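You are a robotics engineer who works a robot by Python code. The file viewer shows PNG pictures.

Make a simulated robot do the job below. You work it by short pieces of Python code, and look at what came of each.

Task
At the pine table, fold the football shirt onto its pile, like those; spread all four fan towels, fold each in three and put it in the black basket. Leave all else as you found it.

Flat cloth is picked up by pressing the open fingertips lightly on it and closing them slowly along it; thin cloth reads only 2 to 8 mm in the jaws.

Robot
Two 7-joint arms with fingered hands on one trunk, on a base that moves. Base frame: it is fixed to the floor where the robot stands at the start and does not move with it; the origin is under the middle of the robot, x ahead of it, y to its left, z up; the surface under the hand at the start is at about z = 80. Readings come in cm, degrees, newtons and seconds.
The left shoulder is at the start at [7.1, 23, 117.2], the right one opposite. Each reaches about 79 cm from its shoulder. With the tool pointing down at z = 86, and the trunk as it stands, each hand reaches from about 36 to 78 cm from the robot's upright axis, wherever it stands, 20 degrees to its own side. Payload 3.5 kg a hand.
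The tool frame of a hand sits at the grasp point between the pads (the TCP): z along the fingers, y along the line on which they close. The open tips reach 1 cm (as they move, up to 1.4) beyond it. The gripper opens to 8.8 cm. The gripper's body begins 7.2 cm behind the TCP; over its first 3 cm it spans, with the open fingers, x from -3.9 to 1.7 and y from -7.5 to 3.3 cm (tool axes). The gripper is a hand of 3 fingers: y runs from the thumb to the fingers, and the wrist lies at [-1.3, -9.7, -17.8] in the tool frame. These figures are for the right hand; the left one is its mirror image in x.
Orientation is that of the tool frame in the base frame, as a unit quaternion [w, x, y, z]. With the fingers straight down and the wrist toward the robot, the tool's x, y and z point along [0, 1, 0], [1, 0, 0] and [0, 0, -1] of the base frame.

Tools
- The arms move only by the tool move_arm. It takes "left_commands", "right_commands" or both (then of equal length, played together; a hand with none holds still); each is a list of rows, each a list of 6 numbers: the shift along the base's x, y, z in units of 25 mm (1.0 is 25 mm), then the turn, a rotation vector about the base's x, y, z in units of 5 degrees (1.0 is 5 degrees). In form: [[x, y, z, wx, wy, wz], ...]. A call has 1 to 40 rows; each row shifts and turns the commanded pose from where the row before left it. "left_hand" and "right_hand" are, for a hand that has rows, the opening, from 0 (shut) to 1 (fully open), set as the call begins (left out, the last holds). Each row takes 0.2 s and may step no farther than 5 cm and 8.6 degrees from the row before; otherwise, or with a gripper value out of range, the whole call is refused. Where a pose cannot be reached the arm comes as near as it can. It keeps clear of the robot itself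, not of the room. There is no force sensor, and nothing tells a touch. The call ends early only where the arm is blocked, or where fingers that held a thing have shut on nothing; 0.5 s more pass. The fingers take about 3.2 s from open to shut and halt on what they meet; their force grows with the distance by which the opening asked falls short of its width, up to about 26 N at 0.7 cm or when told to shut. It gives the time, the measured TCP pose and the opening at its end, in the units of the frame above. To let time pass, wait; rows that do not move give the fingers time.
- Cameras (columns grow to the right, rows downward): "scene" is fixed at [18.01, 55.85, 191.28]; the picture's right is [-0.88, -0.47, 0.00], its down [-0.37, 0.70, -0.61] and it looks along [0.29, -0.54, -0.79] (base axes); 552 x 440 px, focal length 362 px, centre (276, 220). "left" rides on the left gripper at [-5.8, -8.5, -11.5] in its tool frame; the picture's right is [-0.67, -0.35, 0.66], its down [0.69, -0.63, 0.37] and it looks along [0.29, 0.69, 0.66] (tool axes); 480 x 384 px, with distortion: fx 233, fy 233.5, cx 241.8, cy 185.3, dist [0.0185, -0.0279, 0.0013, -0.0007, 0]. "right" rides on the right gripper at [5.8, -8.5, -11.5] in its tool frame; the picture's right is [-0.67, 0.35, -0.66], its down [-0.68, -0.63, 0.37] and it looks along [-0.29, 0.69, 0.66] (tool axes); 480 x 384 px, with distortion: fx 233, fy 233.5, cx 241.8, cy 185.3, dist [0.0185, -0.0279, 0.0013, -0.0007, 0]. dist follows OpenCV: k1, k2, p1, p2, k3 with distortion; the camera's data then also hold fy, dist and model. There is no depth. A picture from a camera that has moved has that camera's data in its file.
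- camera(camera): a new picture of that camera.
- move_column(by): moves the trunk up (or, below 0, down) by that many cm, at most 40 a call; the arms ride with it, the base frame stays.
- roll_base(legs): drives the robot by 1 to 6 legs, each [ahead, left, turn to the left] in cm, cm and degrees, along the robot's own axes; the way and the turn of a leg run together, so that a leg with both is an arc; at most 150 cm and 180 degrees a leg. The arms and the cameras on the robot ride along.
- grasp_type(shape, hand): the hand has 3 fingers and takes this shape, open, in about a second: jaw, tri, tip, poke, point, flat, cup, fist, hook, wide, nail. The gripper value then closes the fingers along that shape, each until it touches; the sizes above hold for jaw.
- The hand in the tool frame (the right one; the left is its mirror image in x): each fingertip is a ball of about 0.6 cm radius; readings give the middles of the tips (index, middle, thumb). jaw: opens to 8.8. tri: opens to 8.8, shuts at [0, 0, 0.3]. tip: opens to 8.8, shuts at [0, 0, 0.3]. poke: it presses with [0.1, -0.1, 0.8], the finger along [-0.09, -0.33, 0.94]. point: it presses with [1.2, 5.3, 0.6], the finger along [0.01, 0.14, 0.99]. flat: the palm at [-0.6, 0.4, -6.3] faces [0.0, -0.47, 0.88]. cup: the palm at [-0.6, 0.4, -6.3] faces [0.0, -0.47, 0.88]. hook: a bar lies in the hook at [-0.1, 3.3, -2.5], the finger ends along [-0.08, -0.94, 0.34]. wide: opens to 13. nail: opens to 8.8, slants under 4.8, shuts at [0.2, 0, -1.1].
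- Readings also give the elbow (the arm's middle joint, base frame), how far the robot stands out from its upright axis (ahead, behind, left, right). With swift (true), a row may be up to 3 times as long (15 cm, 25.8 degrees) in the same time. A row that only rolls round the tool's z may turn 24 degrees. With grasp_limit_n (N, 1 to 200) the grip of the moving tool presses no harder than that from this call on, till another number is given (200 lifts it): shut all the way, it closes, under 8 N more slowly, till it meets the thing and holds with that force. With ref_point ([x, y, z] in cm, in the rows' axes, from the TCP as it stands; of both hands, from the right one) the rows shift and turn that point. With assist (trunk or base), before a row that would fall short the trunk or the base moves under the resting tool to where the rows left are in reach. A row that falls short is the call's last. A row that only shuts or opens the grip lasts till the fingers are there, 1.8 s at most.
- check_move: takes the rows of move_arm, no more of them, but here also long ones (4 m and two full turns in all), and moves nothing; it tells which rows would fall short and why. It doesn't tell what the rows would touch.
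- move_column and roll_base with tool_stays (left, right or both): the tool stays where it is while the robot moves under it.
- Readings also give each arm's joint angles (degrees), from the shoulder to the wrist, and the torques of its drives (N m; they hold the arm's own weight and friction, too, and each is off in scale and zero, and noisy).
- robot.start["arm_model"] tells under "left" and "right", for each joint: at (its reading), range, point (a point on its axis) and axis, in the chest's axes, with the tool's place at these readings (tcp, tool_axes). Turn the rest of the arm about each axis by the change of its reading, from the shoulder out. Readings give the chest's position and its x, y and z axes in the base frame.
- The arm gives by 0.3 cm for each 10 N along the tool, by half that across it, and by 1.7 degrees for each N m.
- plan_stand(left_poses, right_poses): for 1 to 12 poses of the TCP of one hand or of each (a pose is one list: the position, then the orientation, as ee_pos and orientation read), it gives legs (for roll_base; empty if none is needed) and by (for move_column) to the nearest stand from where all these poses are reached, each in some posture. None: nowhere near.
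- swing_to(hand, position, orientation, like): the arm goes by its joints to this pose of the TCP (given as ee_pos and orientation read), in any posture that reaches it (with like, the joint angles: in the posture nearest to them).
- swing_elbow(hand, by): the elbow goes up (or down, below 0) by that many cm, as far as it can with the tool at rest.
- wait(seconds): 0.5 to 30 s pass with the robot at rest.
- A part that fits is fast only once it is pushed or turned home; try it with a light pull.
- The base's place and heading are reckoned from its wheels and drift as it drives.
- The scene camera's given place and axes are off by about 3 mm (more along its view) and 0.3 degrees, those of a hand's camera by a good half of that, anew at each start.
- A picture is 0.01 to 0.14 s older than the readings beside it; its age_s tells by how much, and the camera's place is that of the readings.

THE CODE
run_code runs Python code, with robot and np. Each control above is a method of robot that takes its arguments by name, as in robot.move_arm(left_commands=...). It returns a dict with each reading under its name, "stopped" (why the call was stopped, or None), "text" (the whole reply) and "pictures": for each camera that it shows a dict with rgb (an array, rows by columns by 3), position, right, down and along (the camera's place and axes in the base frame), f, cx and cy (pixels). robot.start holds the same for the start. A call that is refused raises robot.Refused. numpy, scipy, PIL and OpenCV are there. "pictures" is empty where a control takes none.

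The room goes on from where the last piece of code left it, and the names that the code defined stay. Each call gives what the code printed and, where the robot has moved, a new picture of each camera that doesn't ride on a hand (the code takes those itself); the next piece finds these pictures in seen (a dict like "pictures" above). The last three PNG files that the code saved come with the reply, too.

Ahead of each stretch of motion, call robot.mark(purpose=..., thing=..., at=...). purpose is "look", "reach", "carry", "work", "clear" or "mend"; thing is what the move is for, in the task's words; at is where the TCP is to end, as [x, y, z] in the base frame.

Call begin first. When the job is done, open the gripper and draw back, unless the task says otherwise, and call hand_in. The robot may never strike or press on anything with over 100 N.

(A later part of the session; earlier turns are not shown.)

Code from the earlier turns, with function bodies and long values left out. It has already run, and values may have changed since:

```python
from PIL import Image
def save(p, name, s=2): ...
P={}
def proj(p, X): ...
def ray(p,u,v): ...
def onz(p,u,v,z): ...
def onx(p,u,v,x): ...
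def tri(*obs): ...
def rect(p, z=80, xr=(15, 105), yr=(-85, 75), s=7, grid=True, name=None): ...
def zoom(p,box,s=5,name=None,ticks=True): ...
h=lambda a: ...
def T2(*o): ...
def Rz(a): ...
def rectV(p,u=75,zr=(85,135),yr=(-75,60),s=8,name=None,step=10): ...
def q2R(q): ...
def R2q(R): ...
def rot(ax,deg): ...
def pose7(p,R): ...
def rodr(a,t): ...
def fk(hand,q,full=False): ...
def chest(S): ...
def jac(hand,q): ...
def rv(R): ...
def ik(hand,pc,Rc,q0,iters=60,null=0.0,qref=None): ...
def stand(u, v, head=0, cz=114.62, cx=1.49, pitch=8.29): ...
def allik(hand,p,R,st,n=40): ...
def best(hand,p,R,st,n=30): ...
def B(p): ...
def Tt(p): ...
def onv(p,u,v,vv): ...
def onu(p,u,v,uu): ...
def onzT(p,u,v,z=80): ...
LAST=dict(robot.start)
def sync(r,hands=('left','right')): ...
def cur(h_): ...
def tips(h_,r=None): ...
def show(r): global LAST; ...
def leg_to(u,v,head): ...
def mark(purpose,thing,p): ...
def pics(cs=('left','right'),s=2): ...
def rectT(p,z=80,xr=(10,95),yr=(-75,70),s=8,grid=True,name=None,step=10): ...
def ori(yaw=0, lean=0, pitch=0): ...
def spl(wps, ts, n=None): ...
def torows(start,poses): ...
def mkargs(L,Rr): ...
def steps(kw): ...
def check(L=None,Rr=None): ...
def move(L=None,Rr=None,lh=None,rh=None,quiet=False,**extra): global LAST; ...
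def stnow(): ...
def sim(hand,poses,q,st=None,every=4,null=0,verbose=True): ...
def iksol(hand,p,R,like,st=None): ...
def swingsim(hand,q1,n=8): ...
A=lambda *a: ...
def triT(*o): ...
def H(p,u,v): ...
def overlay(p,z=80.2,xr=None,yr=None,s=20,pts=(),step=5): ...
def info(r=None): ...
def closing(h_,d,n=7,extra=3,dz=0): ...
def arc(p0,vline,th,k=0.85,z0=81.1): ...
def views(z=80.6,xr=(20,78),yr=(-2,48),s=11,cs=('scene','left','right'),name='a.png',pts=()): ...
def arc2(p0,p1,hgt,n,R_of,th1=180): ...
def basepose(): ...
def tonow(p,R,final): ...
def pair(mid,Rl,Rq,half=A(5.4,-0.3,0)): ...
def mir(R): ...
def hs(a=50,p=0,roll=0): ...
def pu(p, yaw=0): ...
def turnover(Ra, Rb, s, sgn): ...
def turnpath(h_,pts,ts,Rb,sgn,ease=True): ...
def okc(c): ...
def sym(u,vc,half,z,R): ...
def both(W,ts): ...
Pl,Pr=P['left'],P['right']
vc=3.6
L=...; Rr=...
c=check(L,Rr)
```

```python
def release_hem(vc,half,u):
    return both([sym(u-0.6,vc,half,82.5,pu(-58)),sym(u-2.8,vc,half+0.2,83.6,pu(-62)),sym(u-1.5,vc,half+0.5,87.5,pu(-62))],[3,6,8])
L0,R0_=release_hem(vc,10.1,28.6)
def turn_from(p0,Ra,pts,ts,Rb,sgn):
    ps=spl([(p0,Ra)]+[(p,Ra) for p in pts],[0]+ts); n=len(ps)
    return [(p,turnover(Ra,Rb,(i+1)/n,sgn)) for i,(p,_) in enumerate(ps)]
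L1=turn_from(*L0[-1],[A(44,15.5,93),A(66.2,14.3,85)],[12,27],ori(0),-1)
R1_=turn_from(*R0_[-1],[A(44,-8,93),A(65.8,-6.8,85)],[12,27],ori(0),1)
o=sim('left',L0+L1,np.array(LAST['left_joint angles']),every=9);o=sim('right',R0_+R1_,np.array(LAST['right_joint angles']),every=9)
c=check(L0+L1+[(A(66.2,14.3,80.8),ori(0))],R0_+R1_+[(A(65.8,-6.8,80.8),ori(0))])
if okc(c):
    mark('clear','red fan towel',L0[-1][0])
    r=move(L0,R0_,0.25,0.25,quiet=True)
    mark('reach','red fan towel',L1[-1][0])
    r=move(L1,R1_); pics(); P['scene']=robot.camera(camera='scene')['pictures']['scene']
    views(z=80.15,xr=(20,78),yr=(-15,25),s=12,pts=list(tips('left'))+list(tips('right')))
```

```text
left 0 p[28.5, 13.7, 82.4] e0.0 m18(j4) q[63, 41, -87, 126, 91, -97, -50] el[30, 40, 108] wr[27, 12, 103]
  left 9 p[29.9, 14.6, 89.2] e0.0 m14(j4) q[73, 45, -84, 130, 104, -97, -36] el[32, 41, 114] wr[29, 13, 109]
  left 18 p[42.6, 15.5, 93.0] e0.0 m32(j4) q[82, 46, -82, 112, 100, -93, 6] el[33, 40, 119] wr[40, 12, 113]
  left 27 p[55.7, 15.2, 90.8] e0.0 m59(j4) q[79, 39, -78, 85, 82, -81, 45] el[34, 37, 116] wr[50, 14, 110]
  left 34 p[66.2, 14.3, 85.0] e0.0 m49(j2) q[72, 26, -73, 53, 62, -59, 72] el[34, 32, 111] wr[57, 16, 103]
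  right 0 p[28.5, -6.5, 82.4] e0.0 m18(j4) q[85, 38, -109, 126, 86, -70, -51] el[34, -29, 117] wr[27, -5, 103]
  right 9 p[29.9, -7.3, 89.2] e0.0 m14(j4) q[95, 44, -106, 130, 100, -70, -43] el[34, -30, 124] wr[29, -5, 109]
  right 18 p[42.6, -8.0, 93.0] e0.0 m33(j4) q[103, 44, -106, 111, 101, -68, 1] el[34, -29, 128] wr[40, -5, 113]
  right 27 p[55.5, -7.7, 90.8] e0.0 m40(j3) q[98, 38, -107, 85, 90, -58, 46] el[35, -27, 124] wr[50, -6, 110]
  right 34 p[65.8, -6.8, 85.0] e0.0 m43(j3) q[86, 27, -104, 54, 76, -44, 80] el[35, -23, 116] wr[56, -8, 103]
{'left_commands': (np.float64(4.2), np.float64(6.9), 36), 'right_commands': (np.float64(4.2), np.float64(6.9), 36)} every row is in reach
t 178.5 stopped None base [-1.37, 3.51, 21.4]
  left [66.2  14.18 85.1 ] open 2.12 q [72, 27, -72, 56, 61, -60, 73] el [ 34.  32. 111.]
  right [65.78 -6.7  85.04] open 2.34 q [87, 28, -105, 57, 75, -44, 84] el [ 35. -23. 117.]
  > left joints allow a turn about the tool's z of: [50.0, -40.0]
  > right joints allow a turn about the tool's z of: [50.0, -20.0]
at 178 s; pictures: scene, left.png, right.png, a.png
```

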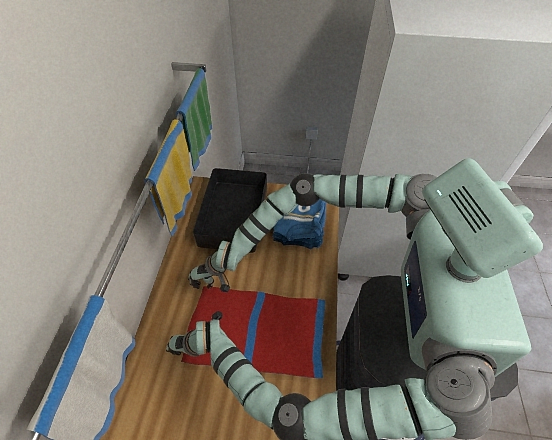

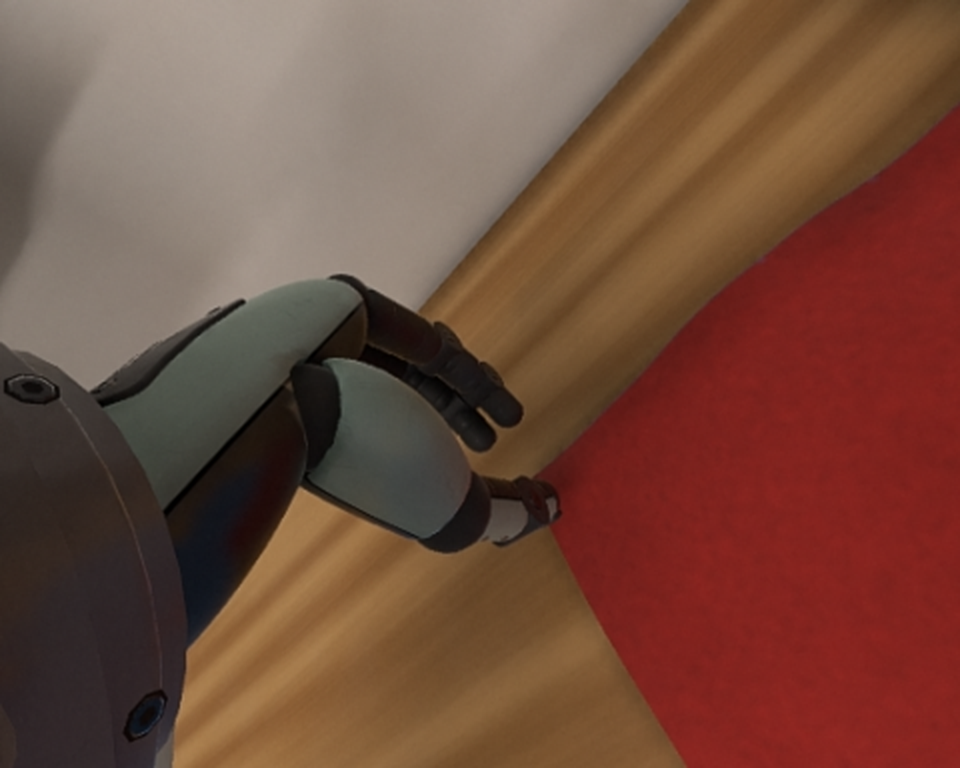

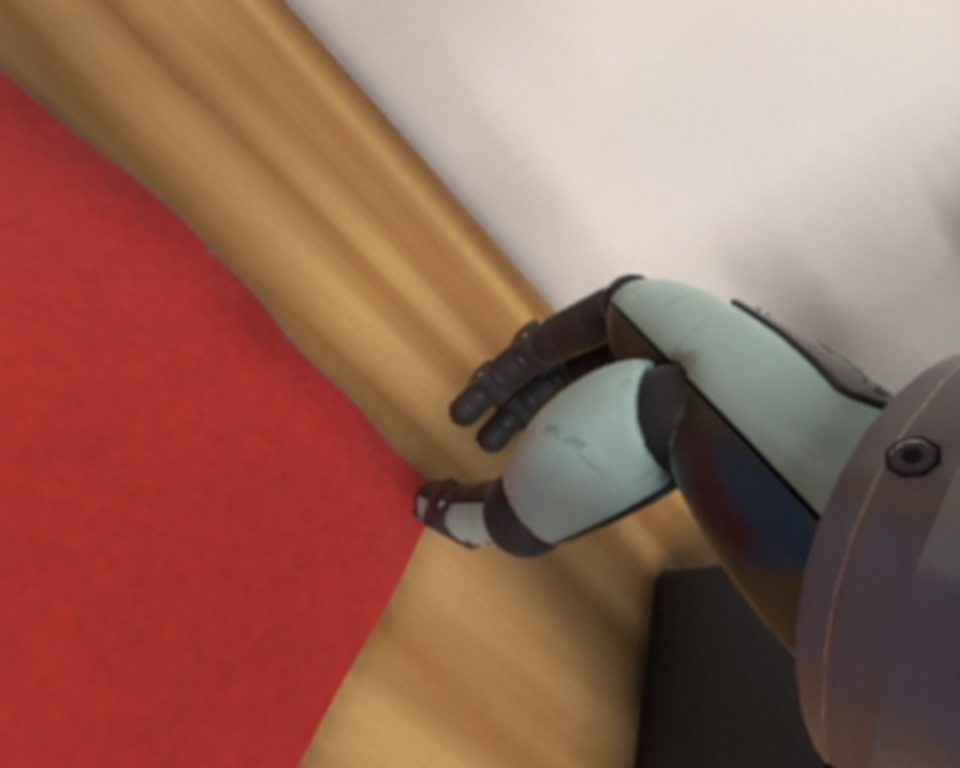

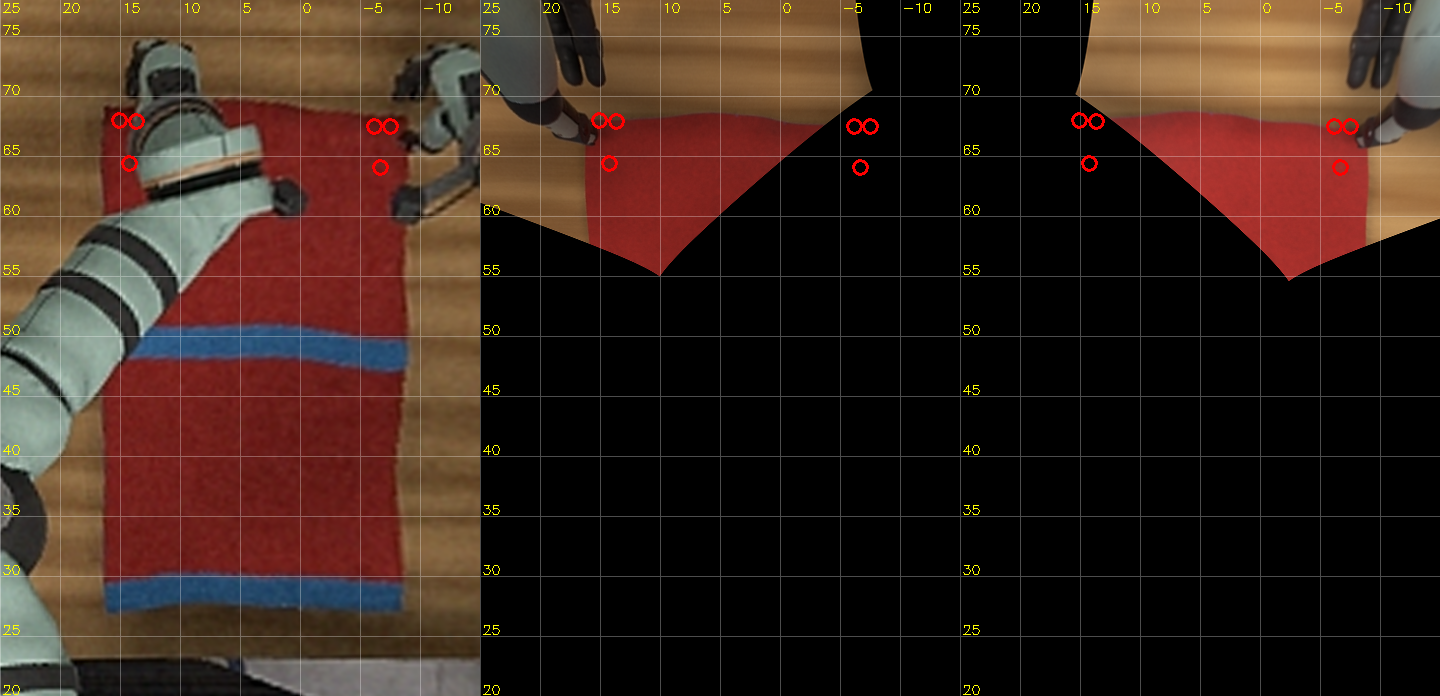

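```python
def press(pl,pr,Rl,Rq,n=(2,5)):
    return spl([cur('left'),(pl+A(0,0,0.9),Rl),(pl,Rl)],[0,*n]), spl([cur('right'),(pr+A(0,0,0.9),Rq),(pr,Rq)],[0,*n])
mark('reach','red fan towel',[66.1,14.3,80.8])
r=move(*press(A(66.1,14.3,80.8),A(65.3,-6.8,80.8),ori(0),ori(0)),quiet=True); info()
mark('work','red fan towel',[44.4,14.3,83])
r=move(closing('left',-1.0,4,2),closing('right',-1.0,4,2),0,0,quiet=True); info()
L=arc2(cur('left')[0]+A(0,0,.3),A(44.4,14.4,83),7.3,16,lambda s:ori(0,0,-40*s))
Rr=arc2(cur('right')[0]+A(0,0,.3),A(45.1,-6.9,83),7.0,16,lambda s:ori(0,0,-40*s))
c=check(L,Rr)
if okc(c):
    r=move(L,Rr); pics()
```

```text
left cmd [66.1 14.3 80.8] tips [[67.76, 13.65, 80.92], [67.83, 15.07, 80.96], [64.24, 14.35, 80.9]] tq [11.63, 1.75, 2.4, 0.87, 0.25, -0.07, -0.12]
   right cmd [65.3 -6.8 80.8] tips [[66.93, -6.17, 80.85], [66.97, -7.53, 80.88], [63.56, -6.7, 81.01]] tq [11.84, 2.38, 2.11, -0.16, 0.3, -0.06, -0.06]
   left cmd [65.1 14.3 80.8] tips [[65.03, 13.61, 80.94], [64.82, 15.13, 81.03], [65.37, 14.31, 81.06]] tq [12.22, 2.96, 2.9, 1.59, 0.19, -0.13, -0.05]
   right cmd [64.3 -6.8 80.8] tips [[64.7, -6.05, 80.97], [64.81, -7.53, 80.82], [63.57, -6.69, 80.94]] tq [9.95, 3.07, 0.97, 0.43, 0.39, -0.26, 0.0]
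{'left_commands': (np.float64(2.0), np.float64(2.5), 16), 'right_commands': (np.float64(1.9), np.float64(2.5), 16)} every row is in reach
t 186.5 stopped None base [-1.37, 3.51, 21.4]
  left [44.37 14.29 83.12] open 0.07 q [40, 40, -84, 112, -9, -102, 135] el [ 22.  43. 100.]
  right [45.16 -6.8  83.15] open 0.0 q [54, 39, -99, 111, 3, -110, 150] el [ 27. -33. 104.]
  > left joints allow a turn about the tool's z of: [140.0, -90.0]
  > right joints allow a turn about the tool's z of: [90.0, -140.0]
at 187 s; pictures: scene, left.png, right.png
```

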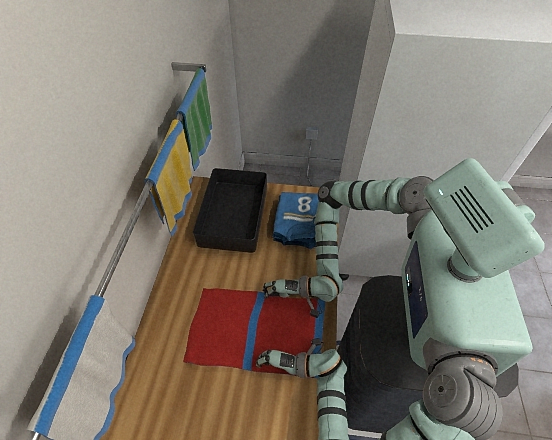

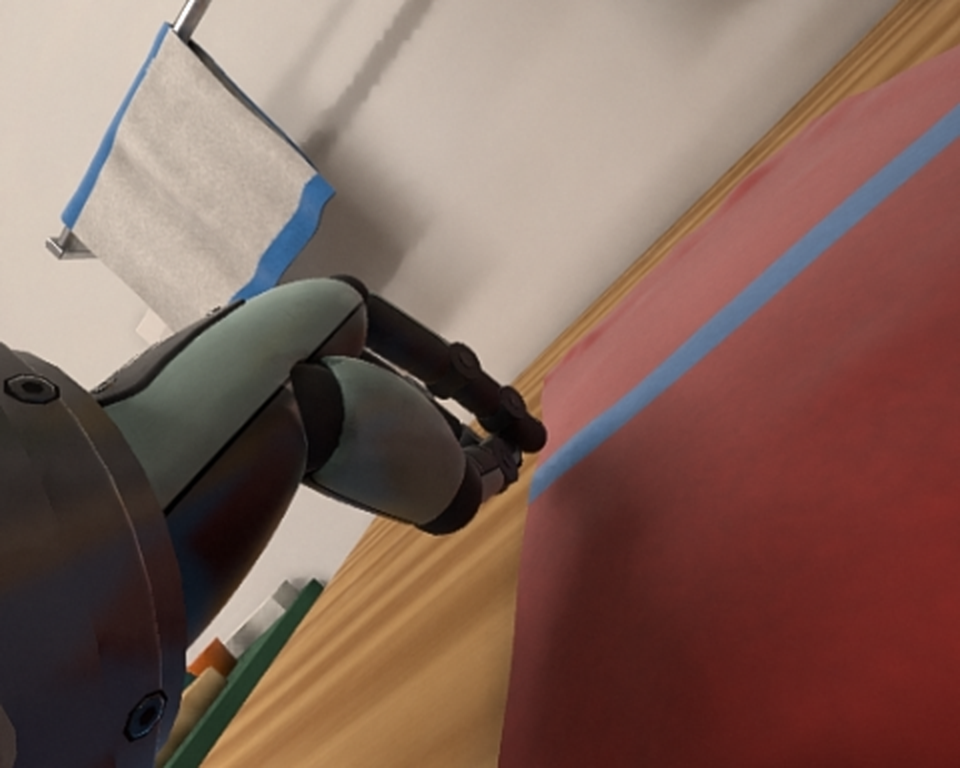

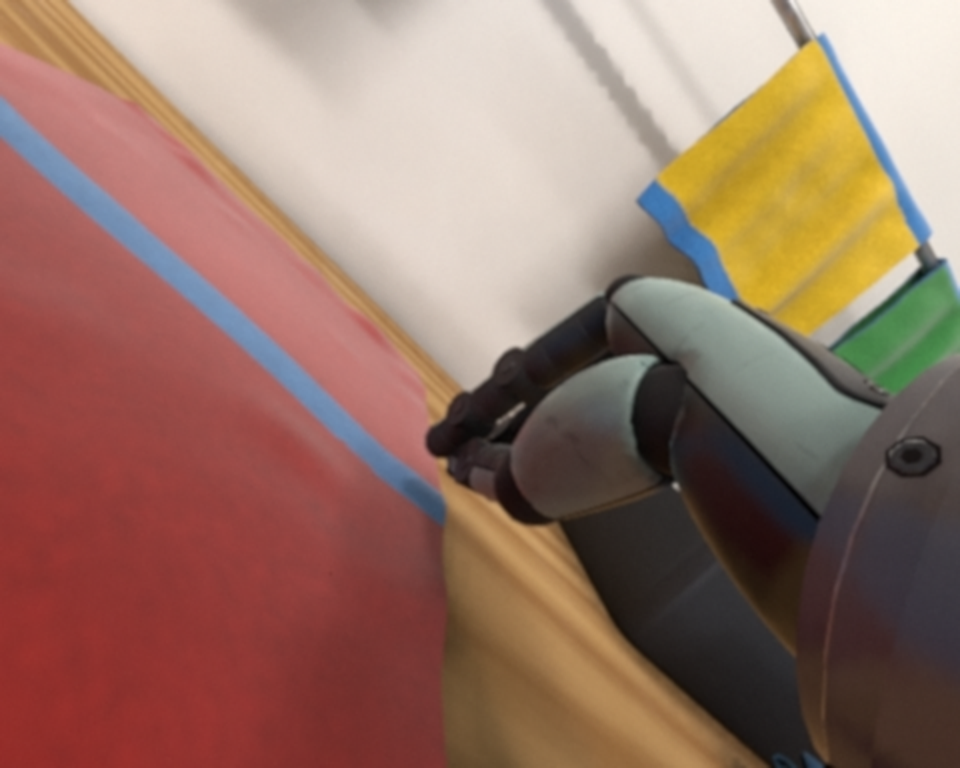

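```python
L=spl([cur('left'),(A(55,14.3,87),ori(0,0,-18)),(A(64.6,14.1,84),ori(0))],[0,5,10]); Rr=spl([cur('right'),(A(55,-6.8,87),ori(0,0,-18)),(A(64.2,-6.6,84),ori(0))],[0,5,10])
mark('mend','red fan towel',L[-1][0])
r=move(L,Rr,0.45,0.45); pics()
def tipviews(z=80.3,d=9,s=28):
    ims=[]
    for h_ in ('left','right'):
        p=cur(h_)[0]; ims.append(overlay(P[h_],z=z,xr=(round(p[0])-d,round(p[0])+d),yr=(round(p[1])-d,round(p[1])+d),s=s,pts=tips(h_),step=2))
    Image.fromarray(np.hstack(ims)).save('a.png')
tipviews()
```

```text
t 189.2 stopped None base [-1.37, 3.51, 21.4]
  left [64.61 14.05 84.12] open 3.96 q [72, 29, -76, 61, 59, -61, 79] el [ 34.  33. 111.]
  right [64.3  -6.54 84.11] open 3.96 q [82, 30, -96, 61, 67, -50, 86] el [ 35. -25. 115.]
  > left joints allow a turn about the tool's z of: [30.0, -50.0]
  > right joints allow a turn about the tool's z of: [50.0, -20.0]
at 189 s; pictures: scene, left.png, right.png, a.png
```

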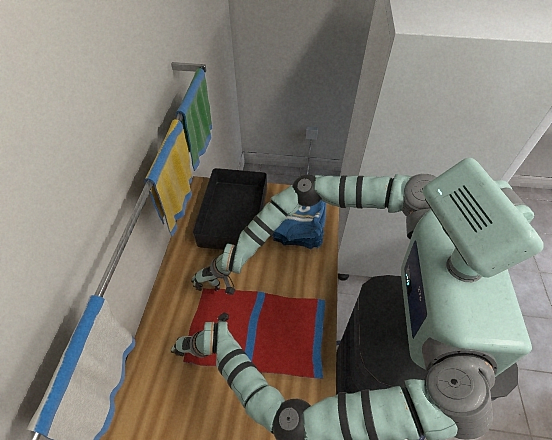

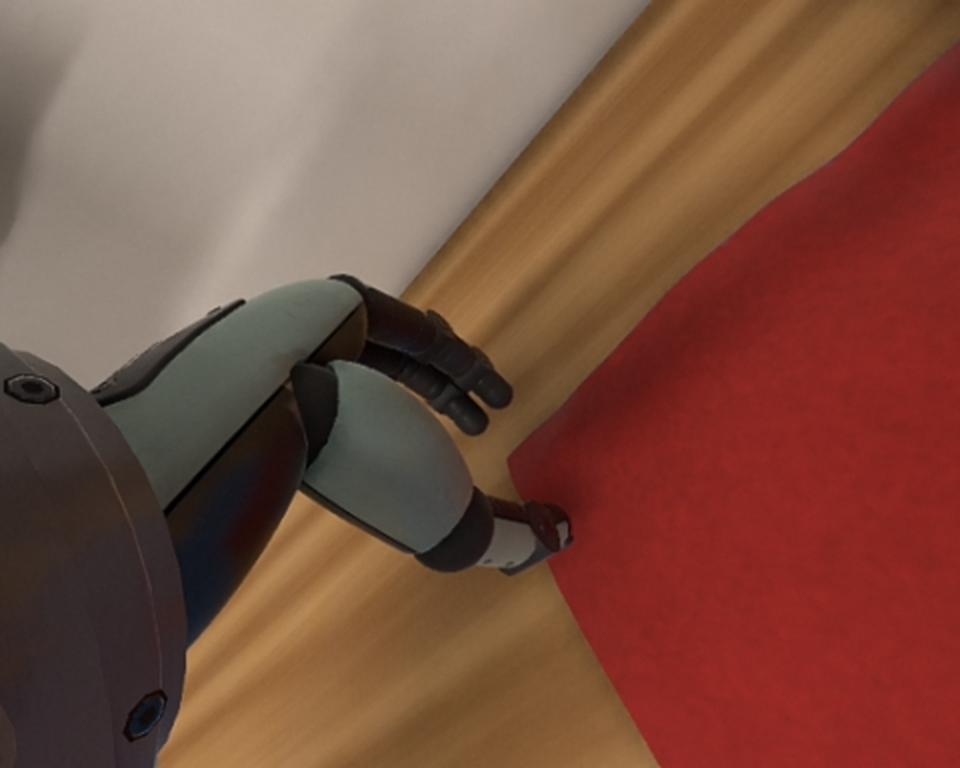

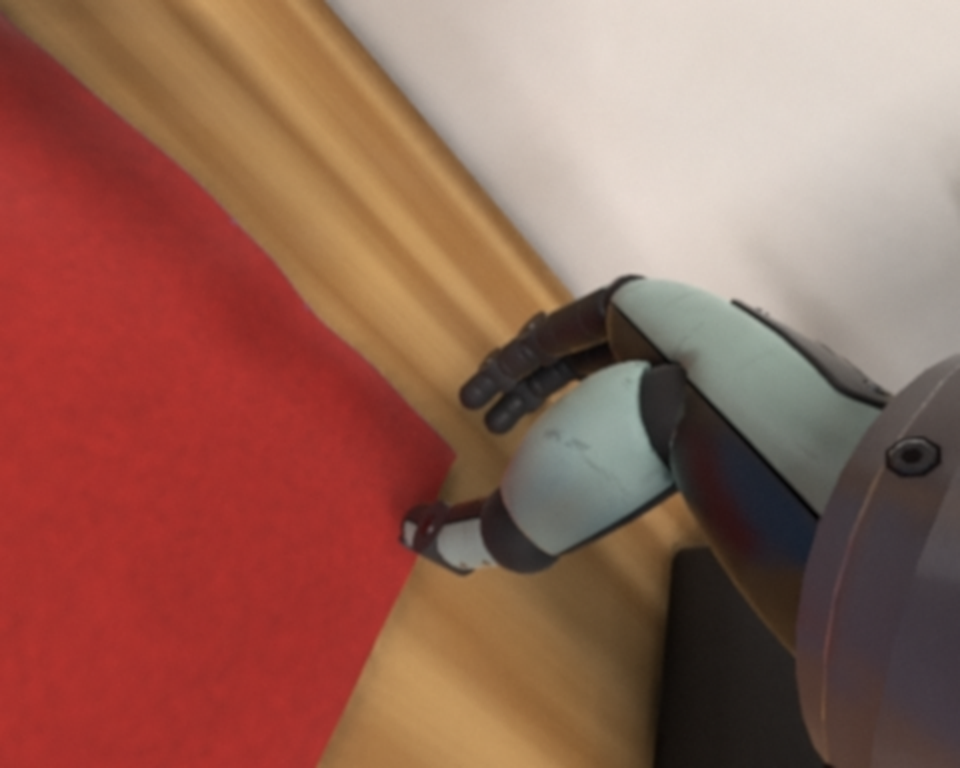

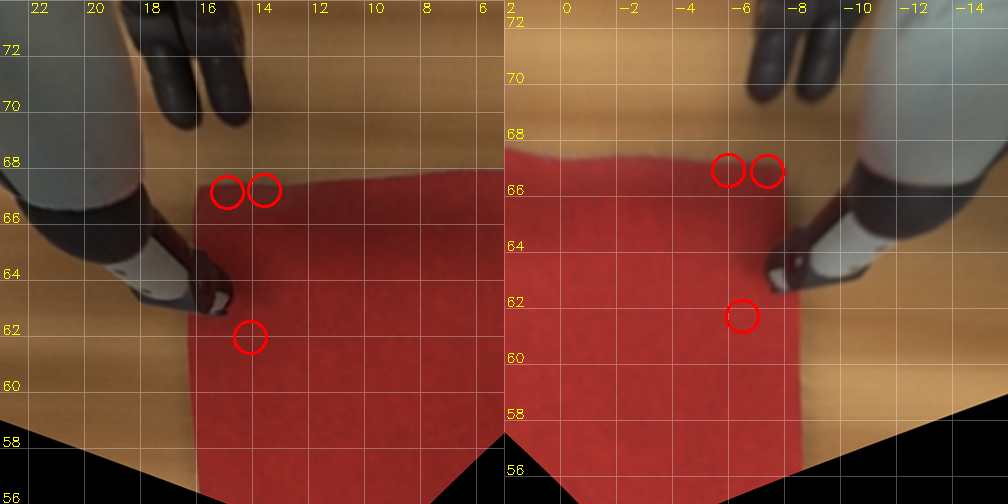

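```python
mark('mend','red fan towel',[64.2,14.0,80.9])
r=move(*press(A(64.2,14.0,80.9),A(63.9,-6.2,80.9),ori(0),ori(0),(2,4)),quiet=True); info()
r=move(closing('left',-1.7,7,3),closing('right',-1.7,7,3),0,0); info(); pics()
```

```text
left cmd [64.2 14.  80.9] tips [[66.79, 13.39, 80.92], [66.75, 14.78, 80.96], [61.54, 13.89, 80.97]] tq [13.51, 1.77, 3.1, 1.17, 0.23, 0.18, -0.06]
   right cmd [63.9 -6.2 80.9] tips [[66.61, -5.61, 80.8], [66.58, -7.0, 80.87], [61.4, -6.11, 80.99]] tq [12.28, 2.14, 2.89, 0.04, 0.24, 0.11, -0.04]
t 193.0 stopped None base [-1.37, 3.51, 21.4]
  left [62.49 13.89 81.26] open 0.0 q [68, 29, -76, 64, 54, -60, 83] el [ 33.  34. 109.]
  right [62.23 -6.09 81.29] open 0.0 q [79, 29, -98, 64, 62, -50, 92] el [ 35. -25. 114.]
  > left joints allow a turn about the tool's z of: [30.0, -50.0]
  > right joints allow a turn about the tool's z of: [50.0, -20.0]
   left cmd [62.5 14.  80.9] tips [[62.88, 13.3, 80.89], [62.81, 14.78, 80.8], [61.52, 13.93, 80.92]] tq [11.92, 3.53, 3.32, 0.78, 0.1, -0.07, -0.06]
   right cmd [62.2 -6.2 80.9] tips [[62.55, -5.63, 80.87], [62.47, -6.93, 81.0], [61.09, -6.13, 81.0]] tq [12.37, 2.73, 3.04, -0.26, 0.08, 0.02, -0.02]
at 193 s; pictures: scene, left.png, right.png
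```

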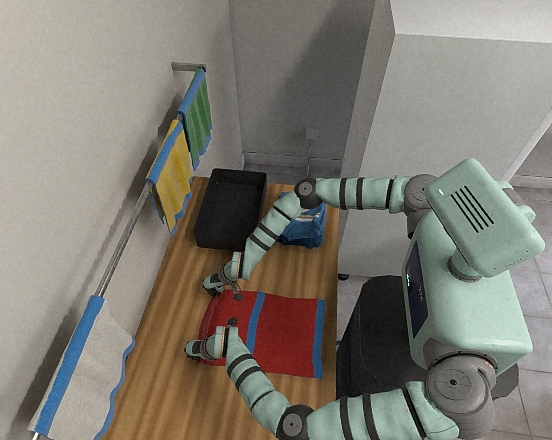

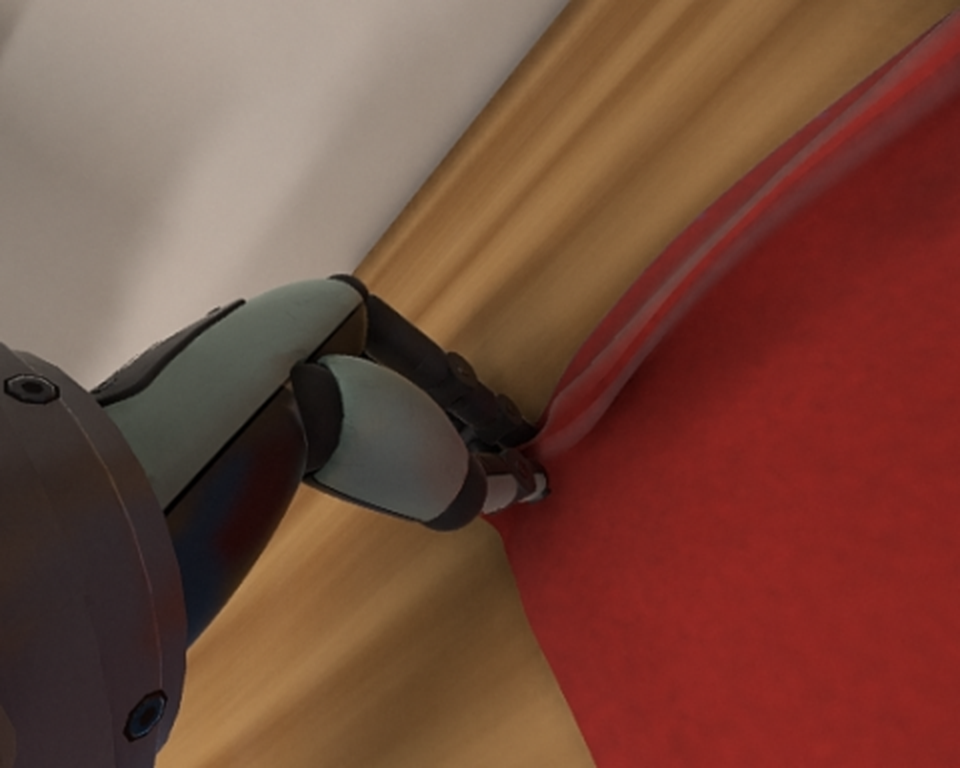

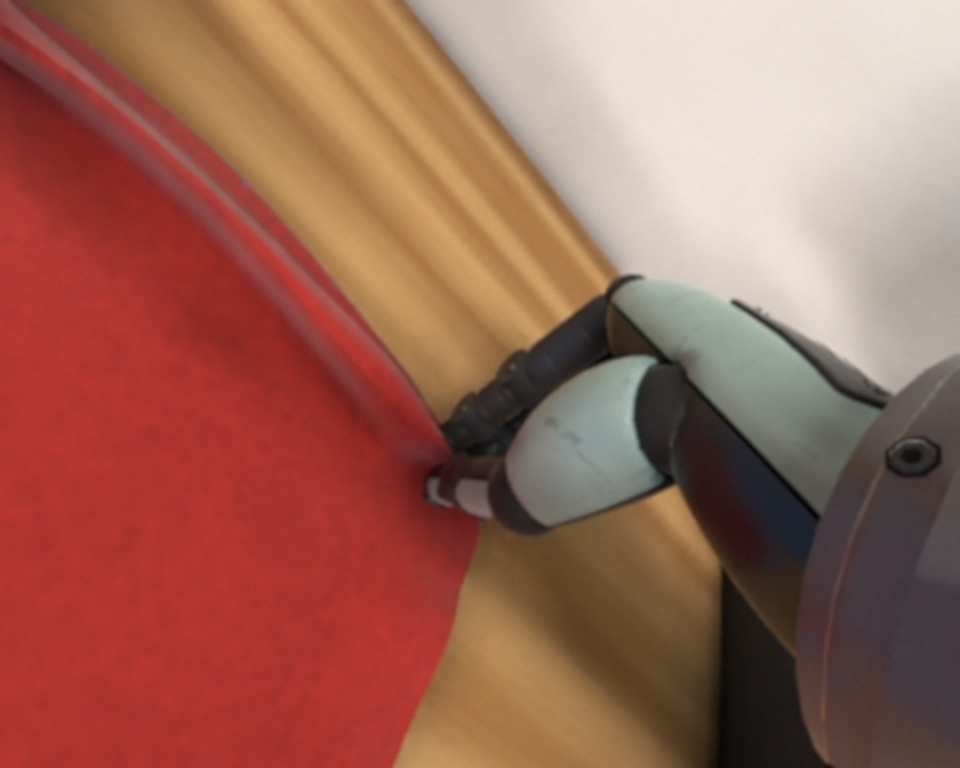

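```python
L=arc2(cur('left')[0]+A(0,0,.3),A(47.2,14.2,83),5.0,14,lambda s:ori(0,0,-40*s))
Rr=arc2(cur('right')[0]+A(0,0,.3),A(47.4,-6.5,83),4.9,14,lambda s:ori(0,0,-40*s))
c=check(L,Rr)
if okc(c):
    mark('work','red fan towel',L[-1][0])
    r=move(L[:6],Rr[:6]); info(); pics()
```

```text
{'left_commands': (np.float64(1.7), np.float64(2.9), 14), 'right_commands': (np.float64(1.7), np.float64(2.9), 14)} every row is in reach
t 194.7 stopped None base [-1.37, 3.51, 21.4]
  left [56.46 14.   86.9 ] open 0.0 q [61, 41, -75, 99, 32, -80, 112] el [ 30.  41. 108.]
  right [56.44 -6.24 86.79] open 0.0 q [77, 42, -95, 98, 35, -75, 127] el [ 33. -31. 115.]
  > left joints allow a turn about the tool's z of: [350.0, -100.0]
  > right joints allow a turn about the tool's z of: [100.0, -350.0]
   left cmd [56.55 14.08 86.77] tips [[56.94, 13.41, 86.66], [56.94, 14.76, 86.61], [55.65, 13.94, 86.36]] tq [13.49, 3.7, 5.5, 1.79, -0.39, -0.24, 0.01]
   right cmd [56.45 -6.32 86.68] tips [[56.87, -5.78, 86.49], [56.95, -7.08, 86.42], [55.57, -6.18, 86.15]] tq [13.92, 4.43, 5.39, 0.71, -0.36, -0.24, -0.01]
at 195 s; pictures: scene, left.png, right.png
```

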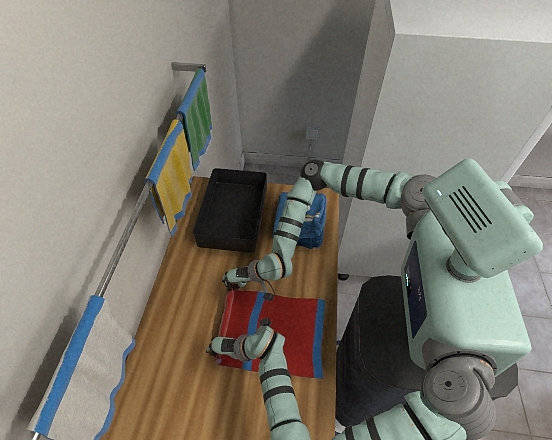

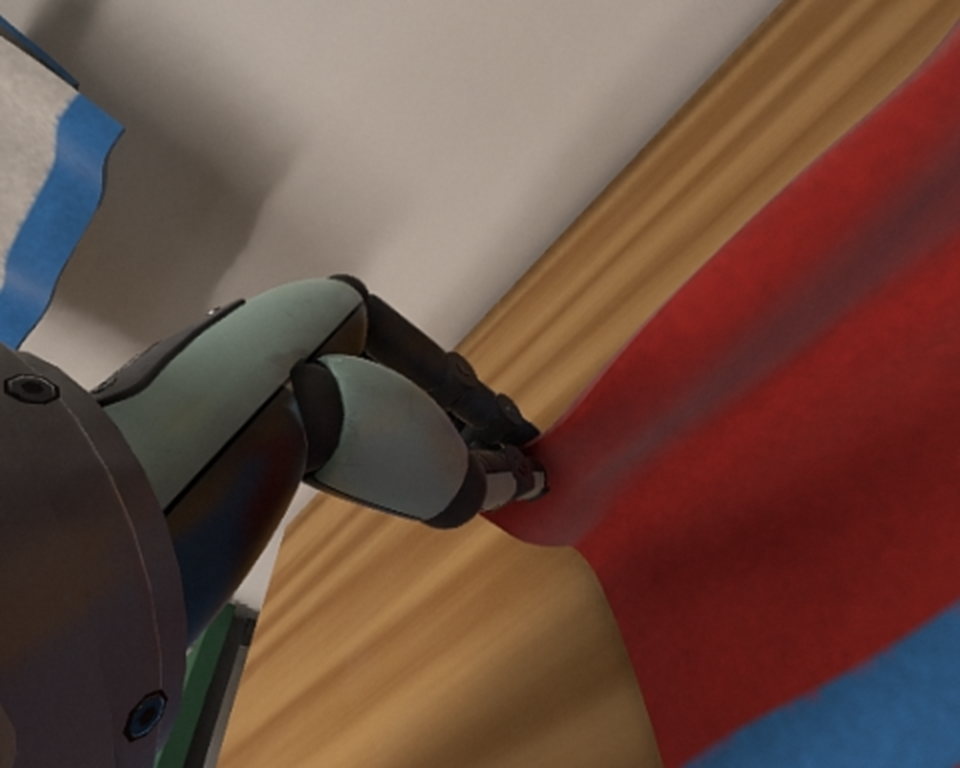

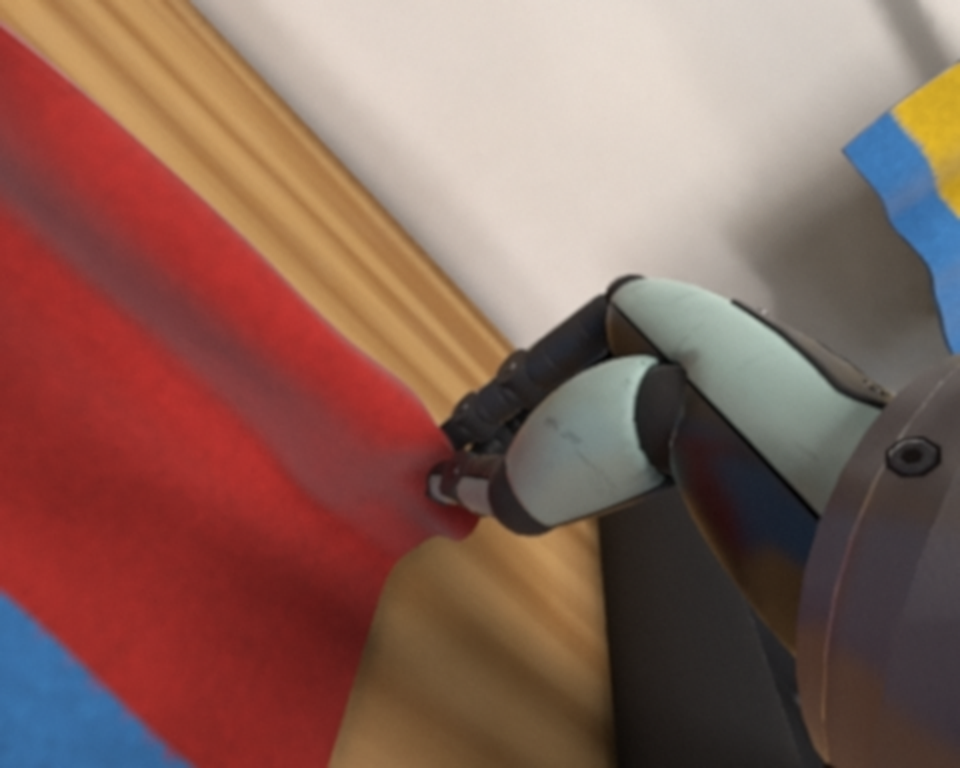

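```python
r=move(L[6:],Rr[6:]); pics(); P['scene']=robot.camera(camera='scene')['pictures']['scene']
views(z=80.8,xr=(22,66),yr=(-14,22),s=15,cs=('scene',))
```

```text
t 197.0 stopped None base [-1.37, 3.51, 21.4]
  left [47.11 14.12 83.1 ] open 0.0 q [43, 39, -84, 108, -7, -98, 135] el [ 24.  42. 101.]
  right [47.38 -6.36 83.13] open 0.0 q [57, 38, -99, 108, 5, -107, 151] el [ 28. -33. 105.]
  > left joints allow a turn about the tool's z of: [230.0, -90.0]
  > right joints allow a turn about the tool's z of: [90.0, -230.0]
at 197 s; pictures: scene, left.png, right.png, a.png
```

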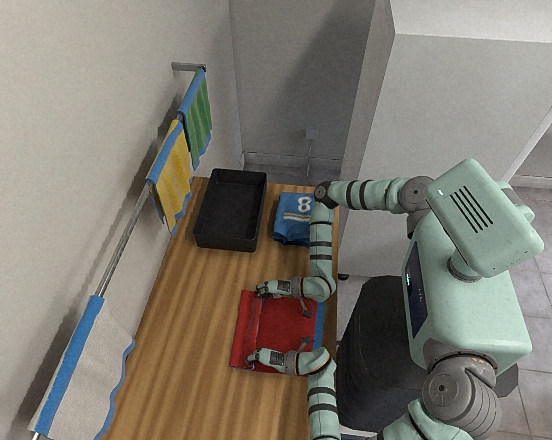

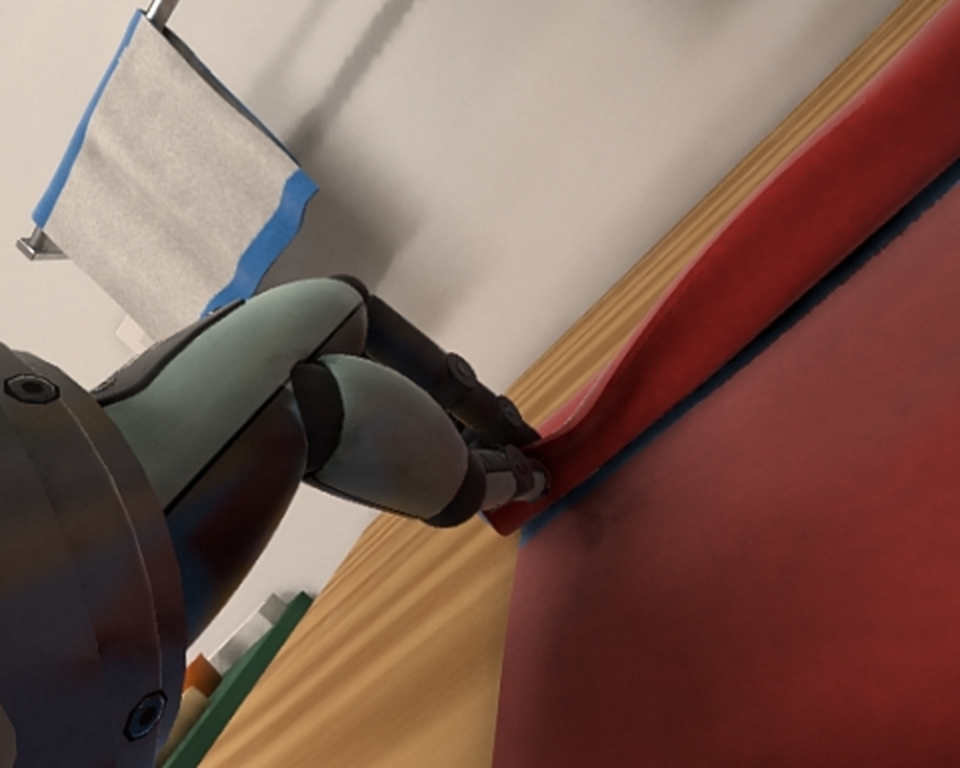

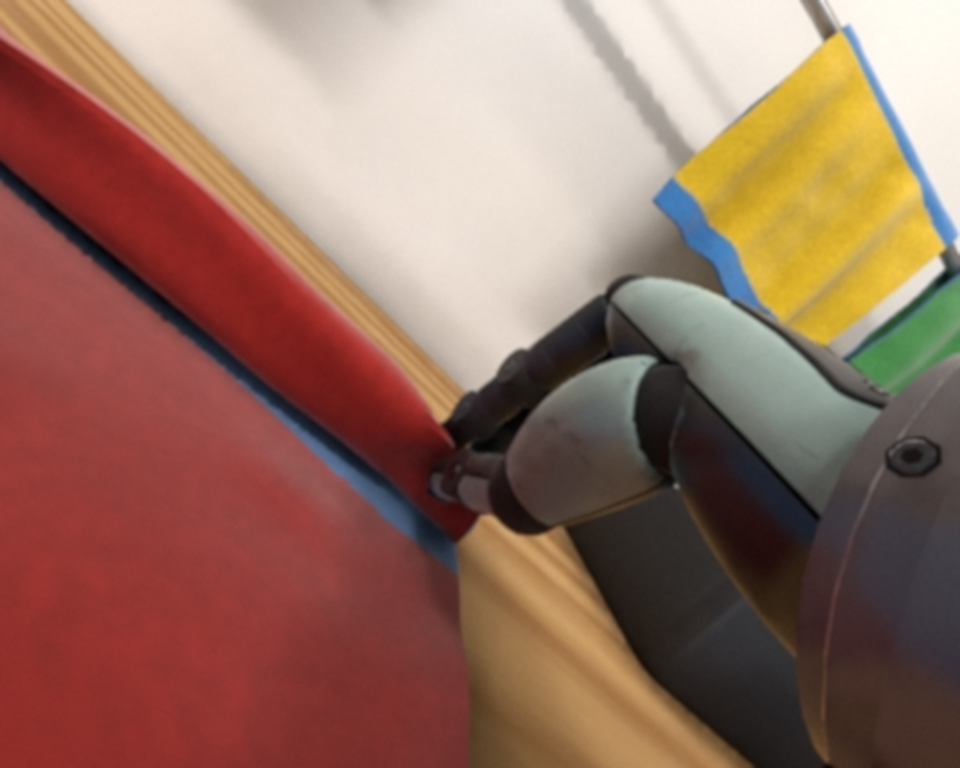

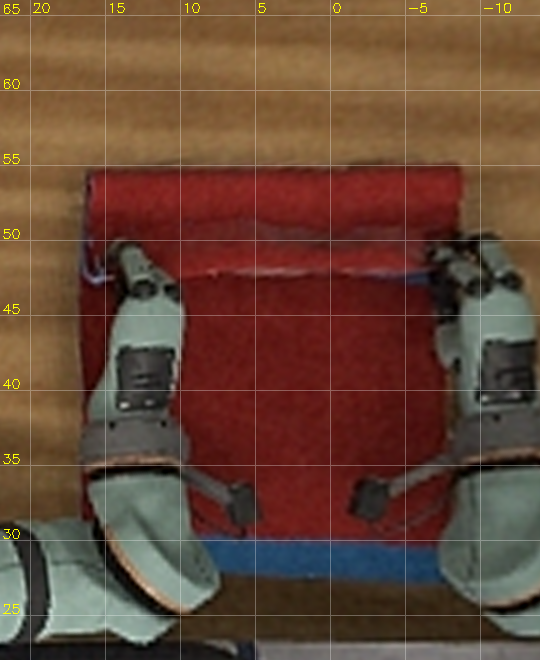

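```python
def comb(h_,d,z1,z2,p1,p2,p3):
    p,R=cur(h_); sg=np.sign(d)
    return spl([(p,R),(A(p[0]+0.9*sg,p[1],z1),ori(0,0,p1)),(A(p[0]+d,p[1],z2),ori(0,0,p2)),(A(p[0]+d+2*sg,p[1],z2+2.5),ori(0,0,p3))],[0,3,9,11])
L=comb('left',-6.5,82.7,82.5,-40,-15,-8); Rr=comb('right',-6.5,82.7,82.5,-40,-15,-8)
L2=spl([L[-1],(A(33,14.2,86),ori(-5)),(A(29.8,14.2,84.3),ori(-8))],[0,4,8]); Rr2=spl([Rr[-1],(A(33,-6.3,86),ori(5)),(A(29.8,-6.3,84.3),ori(8))],[0,4,8])
o=sim('right',Rr+Rr2,np.array(LAST['right_joint angles']),every=6)
c=check(L+L2,Rr+Rr2)
if okc(c):
    mark('clear','red fan towel',L[-1][0])
    r=move(L,Rr,0.2,0.2,quiet=True)
    mark('reach','red fan towel',L2[-1][0])
    r=move(L2,Rr2,0.43,0.43); pics(); tipviews()
```

```text
right 0 p[47.2, -6.5, 82.9] e0.0 m21(j7) q[57, 38, -100, 107, 5, -107, 151] el[28, -33, 105] wr[28, -8, 90]
  right 6 p[43.0, -6.5, 82.5] e0.0 m27(j4) q[59, 42, -96, 117, 22, -104, 144] el[28, -34, 107] wr[27, -8, 95]
  right 12 p[35.6, -6.4, 85.8] e0.0 m11(j4) q[62, 47, -90, 133, 48, -109, 139] el[29, -36, 109] wr[25, -8, 103]
  right 18 p[29.8, -6.3, 84.3] e0.0 m5(j4) q[58, 47, -95, 139, 46, -111, 139] el[28, -36, 108] wr[20, -9, 102]
{'left_commands': (np.float64(1.9), np.float64(4.2), 19), 'right_commands': (np.float64(1.9), np.float64(4.2), 19)} every row is in reach
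t 201.8 stopped None base [-1.37, 3.51, 21.4]
  left [29.73 14.11 84.47] open 3.74 q [36, 45, -74, 140, 42, -115, 121] el [ 20.  45. 101.]
  right [29.75 -6.22 84.41] open 3.49 q [59, 47, -95, 140, 46, -111, 140] el [ 28. -36. 108.]
  > left joints allow a turn about the tool's z of: [100.0, -60.0]
  > right joints allow a turn about the tool's z of: [20.0, -220.0]
at 202 s; pictures: scene, left.png, right.png, a.png
```

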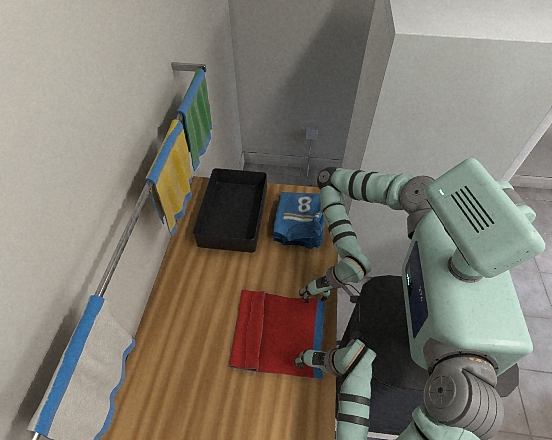

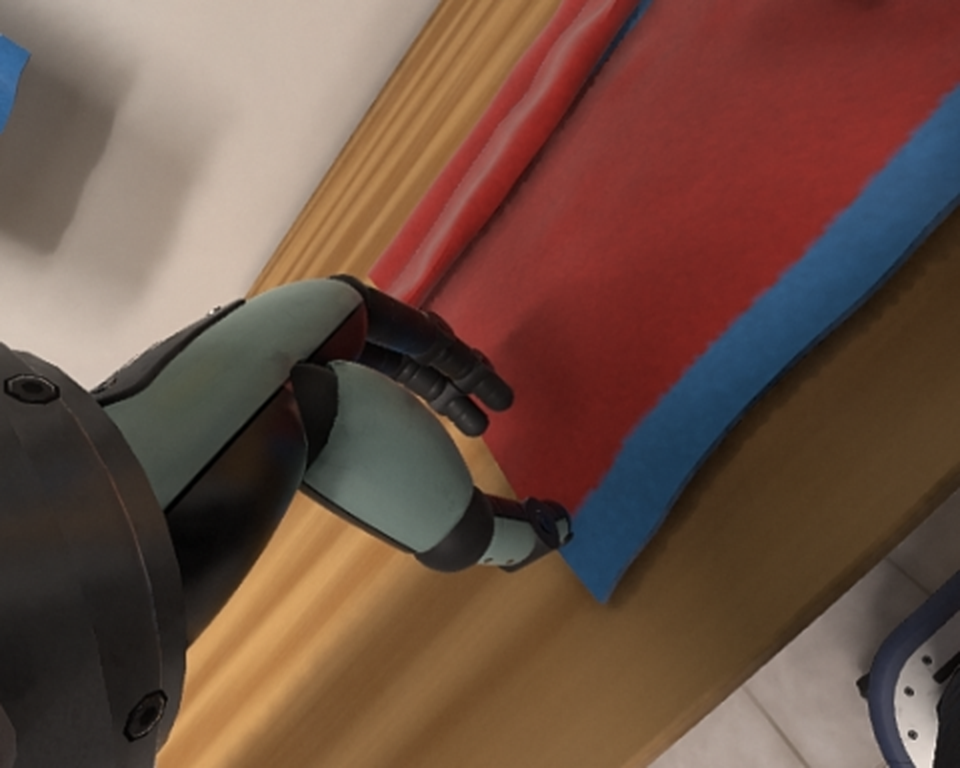

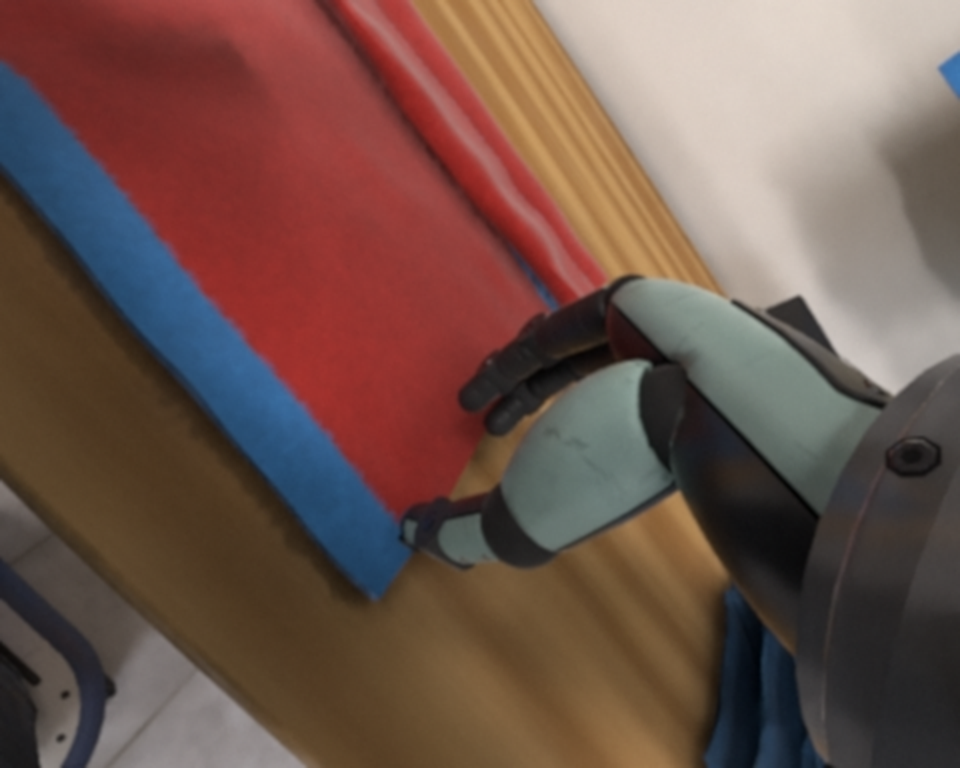

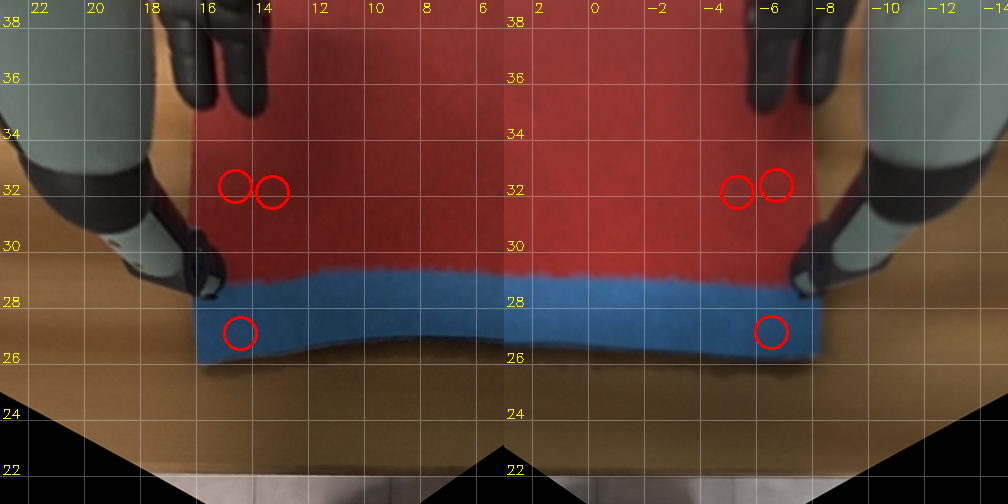

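```python
P['scene']=seen['scene']
views(z=81.2,xr=(38,60),yr=(-12,20),s=17)
zoom(P['scene'],(222,282,282,380),9,'b.png')
zoom(P['right'],(200,60,320,170),8,'c.png')
```

```text
at 202 s; pictures: a.png, b.png, c.png
```

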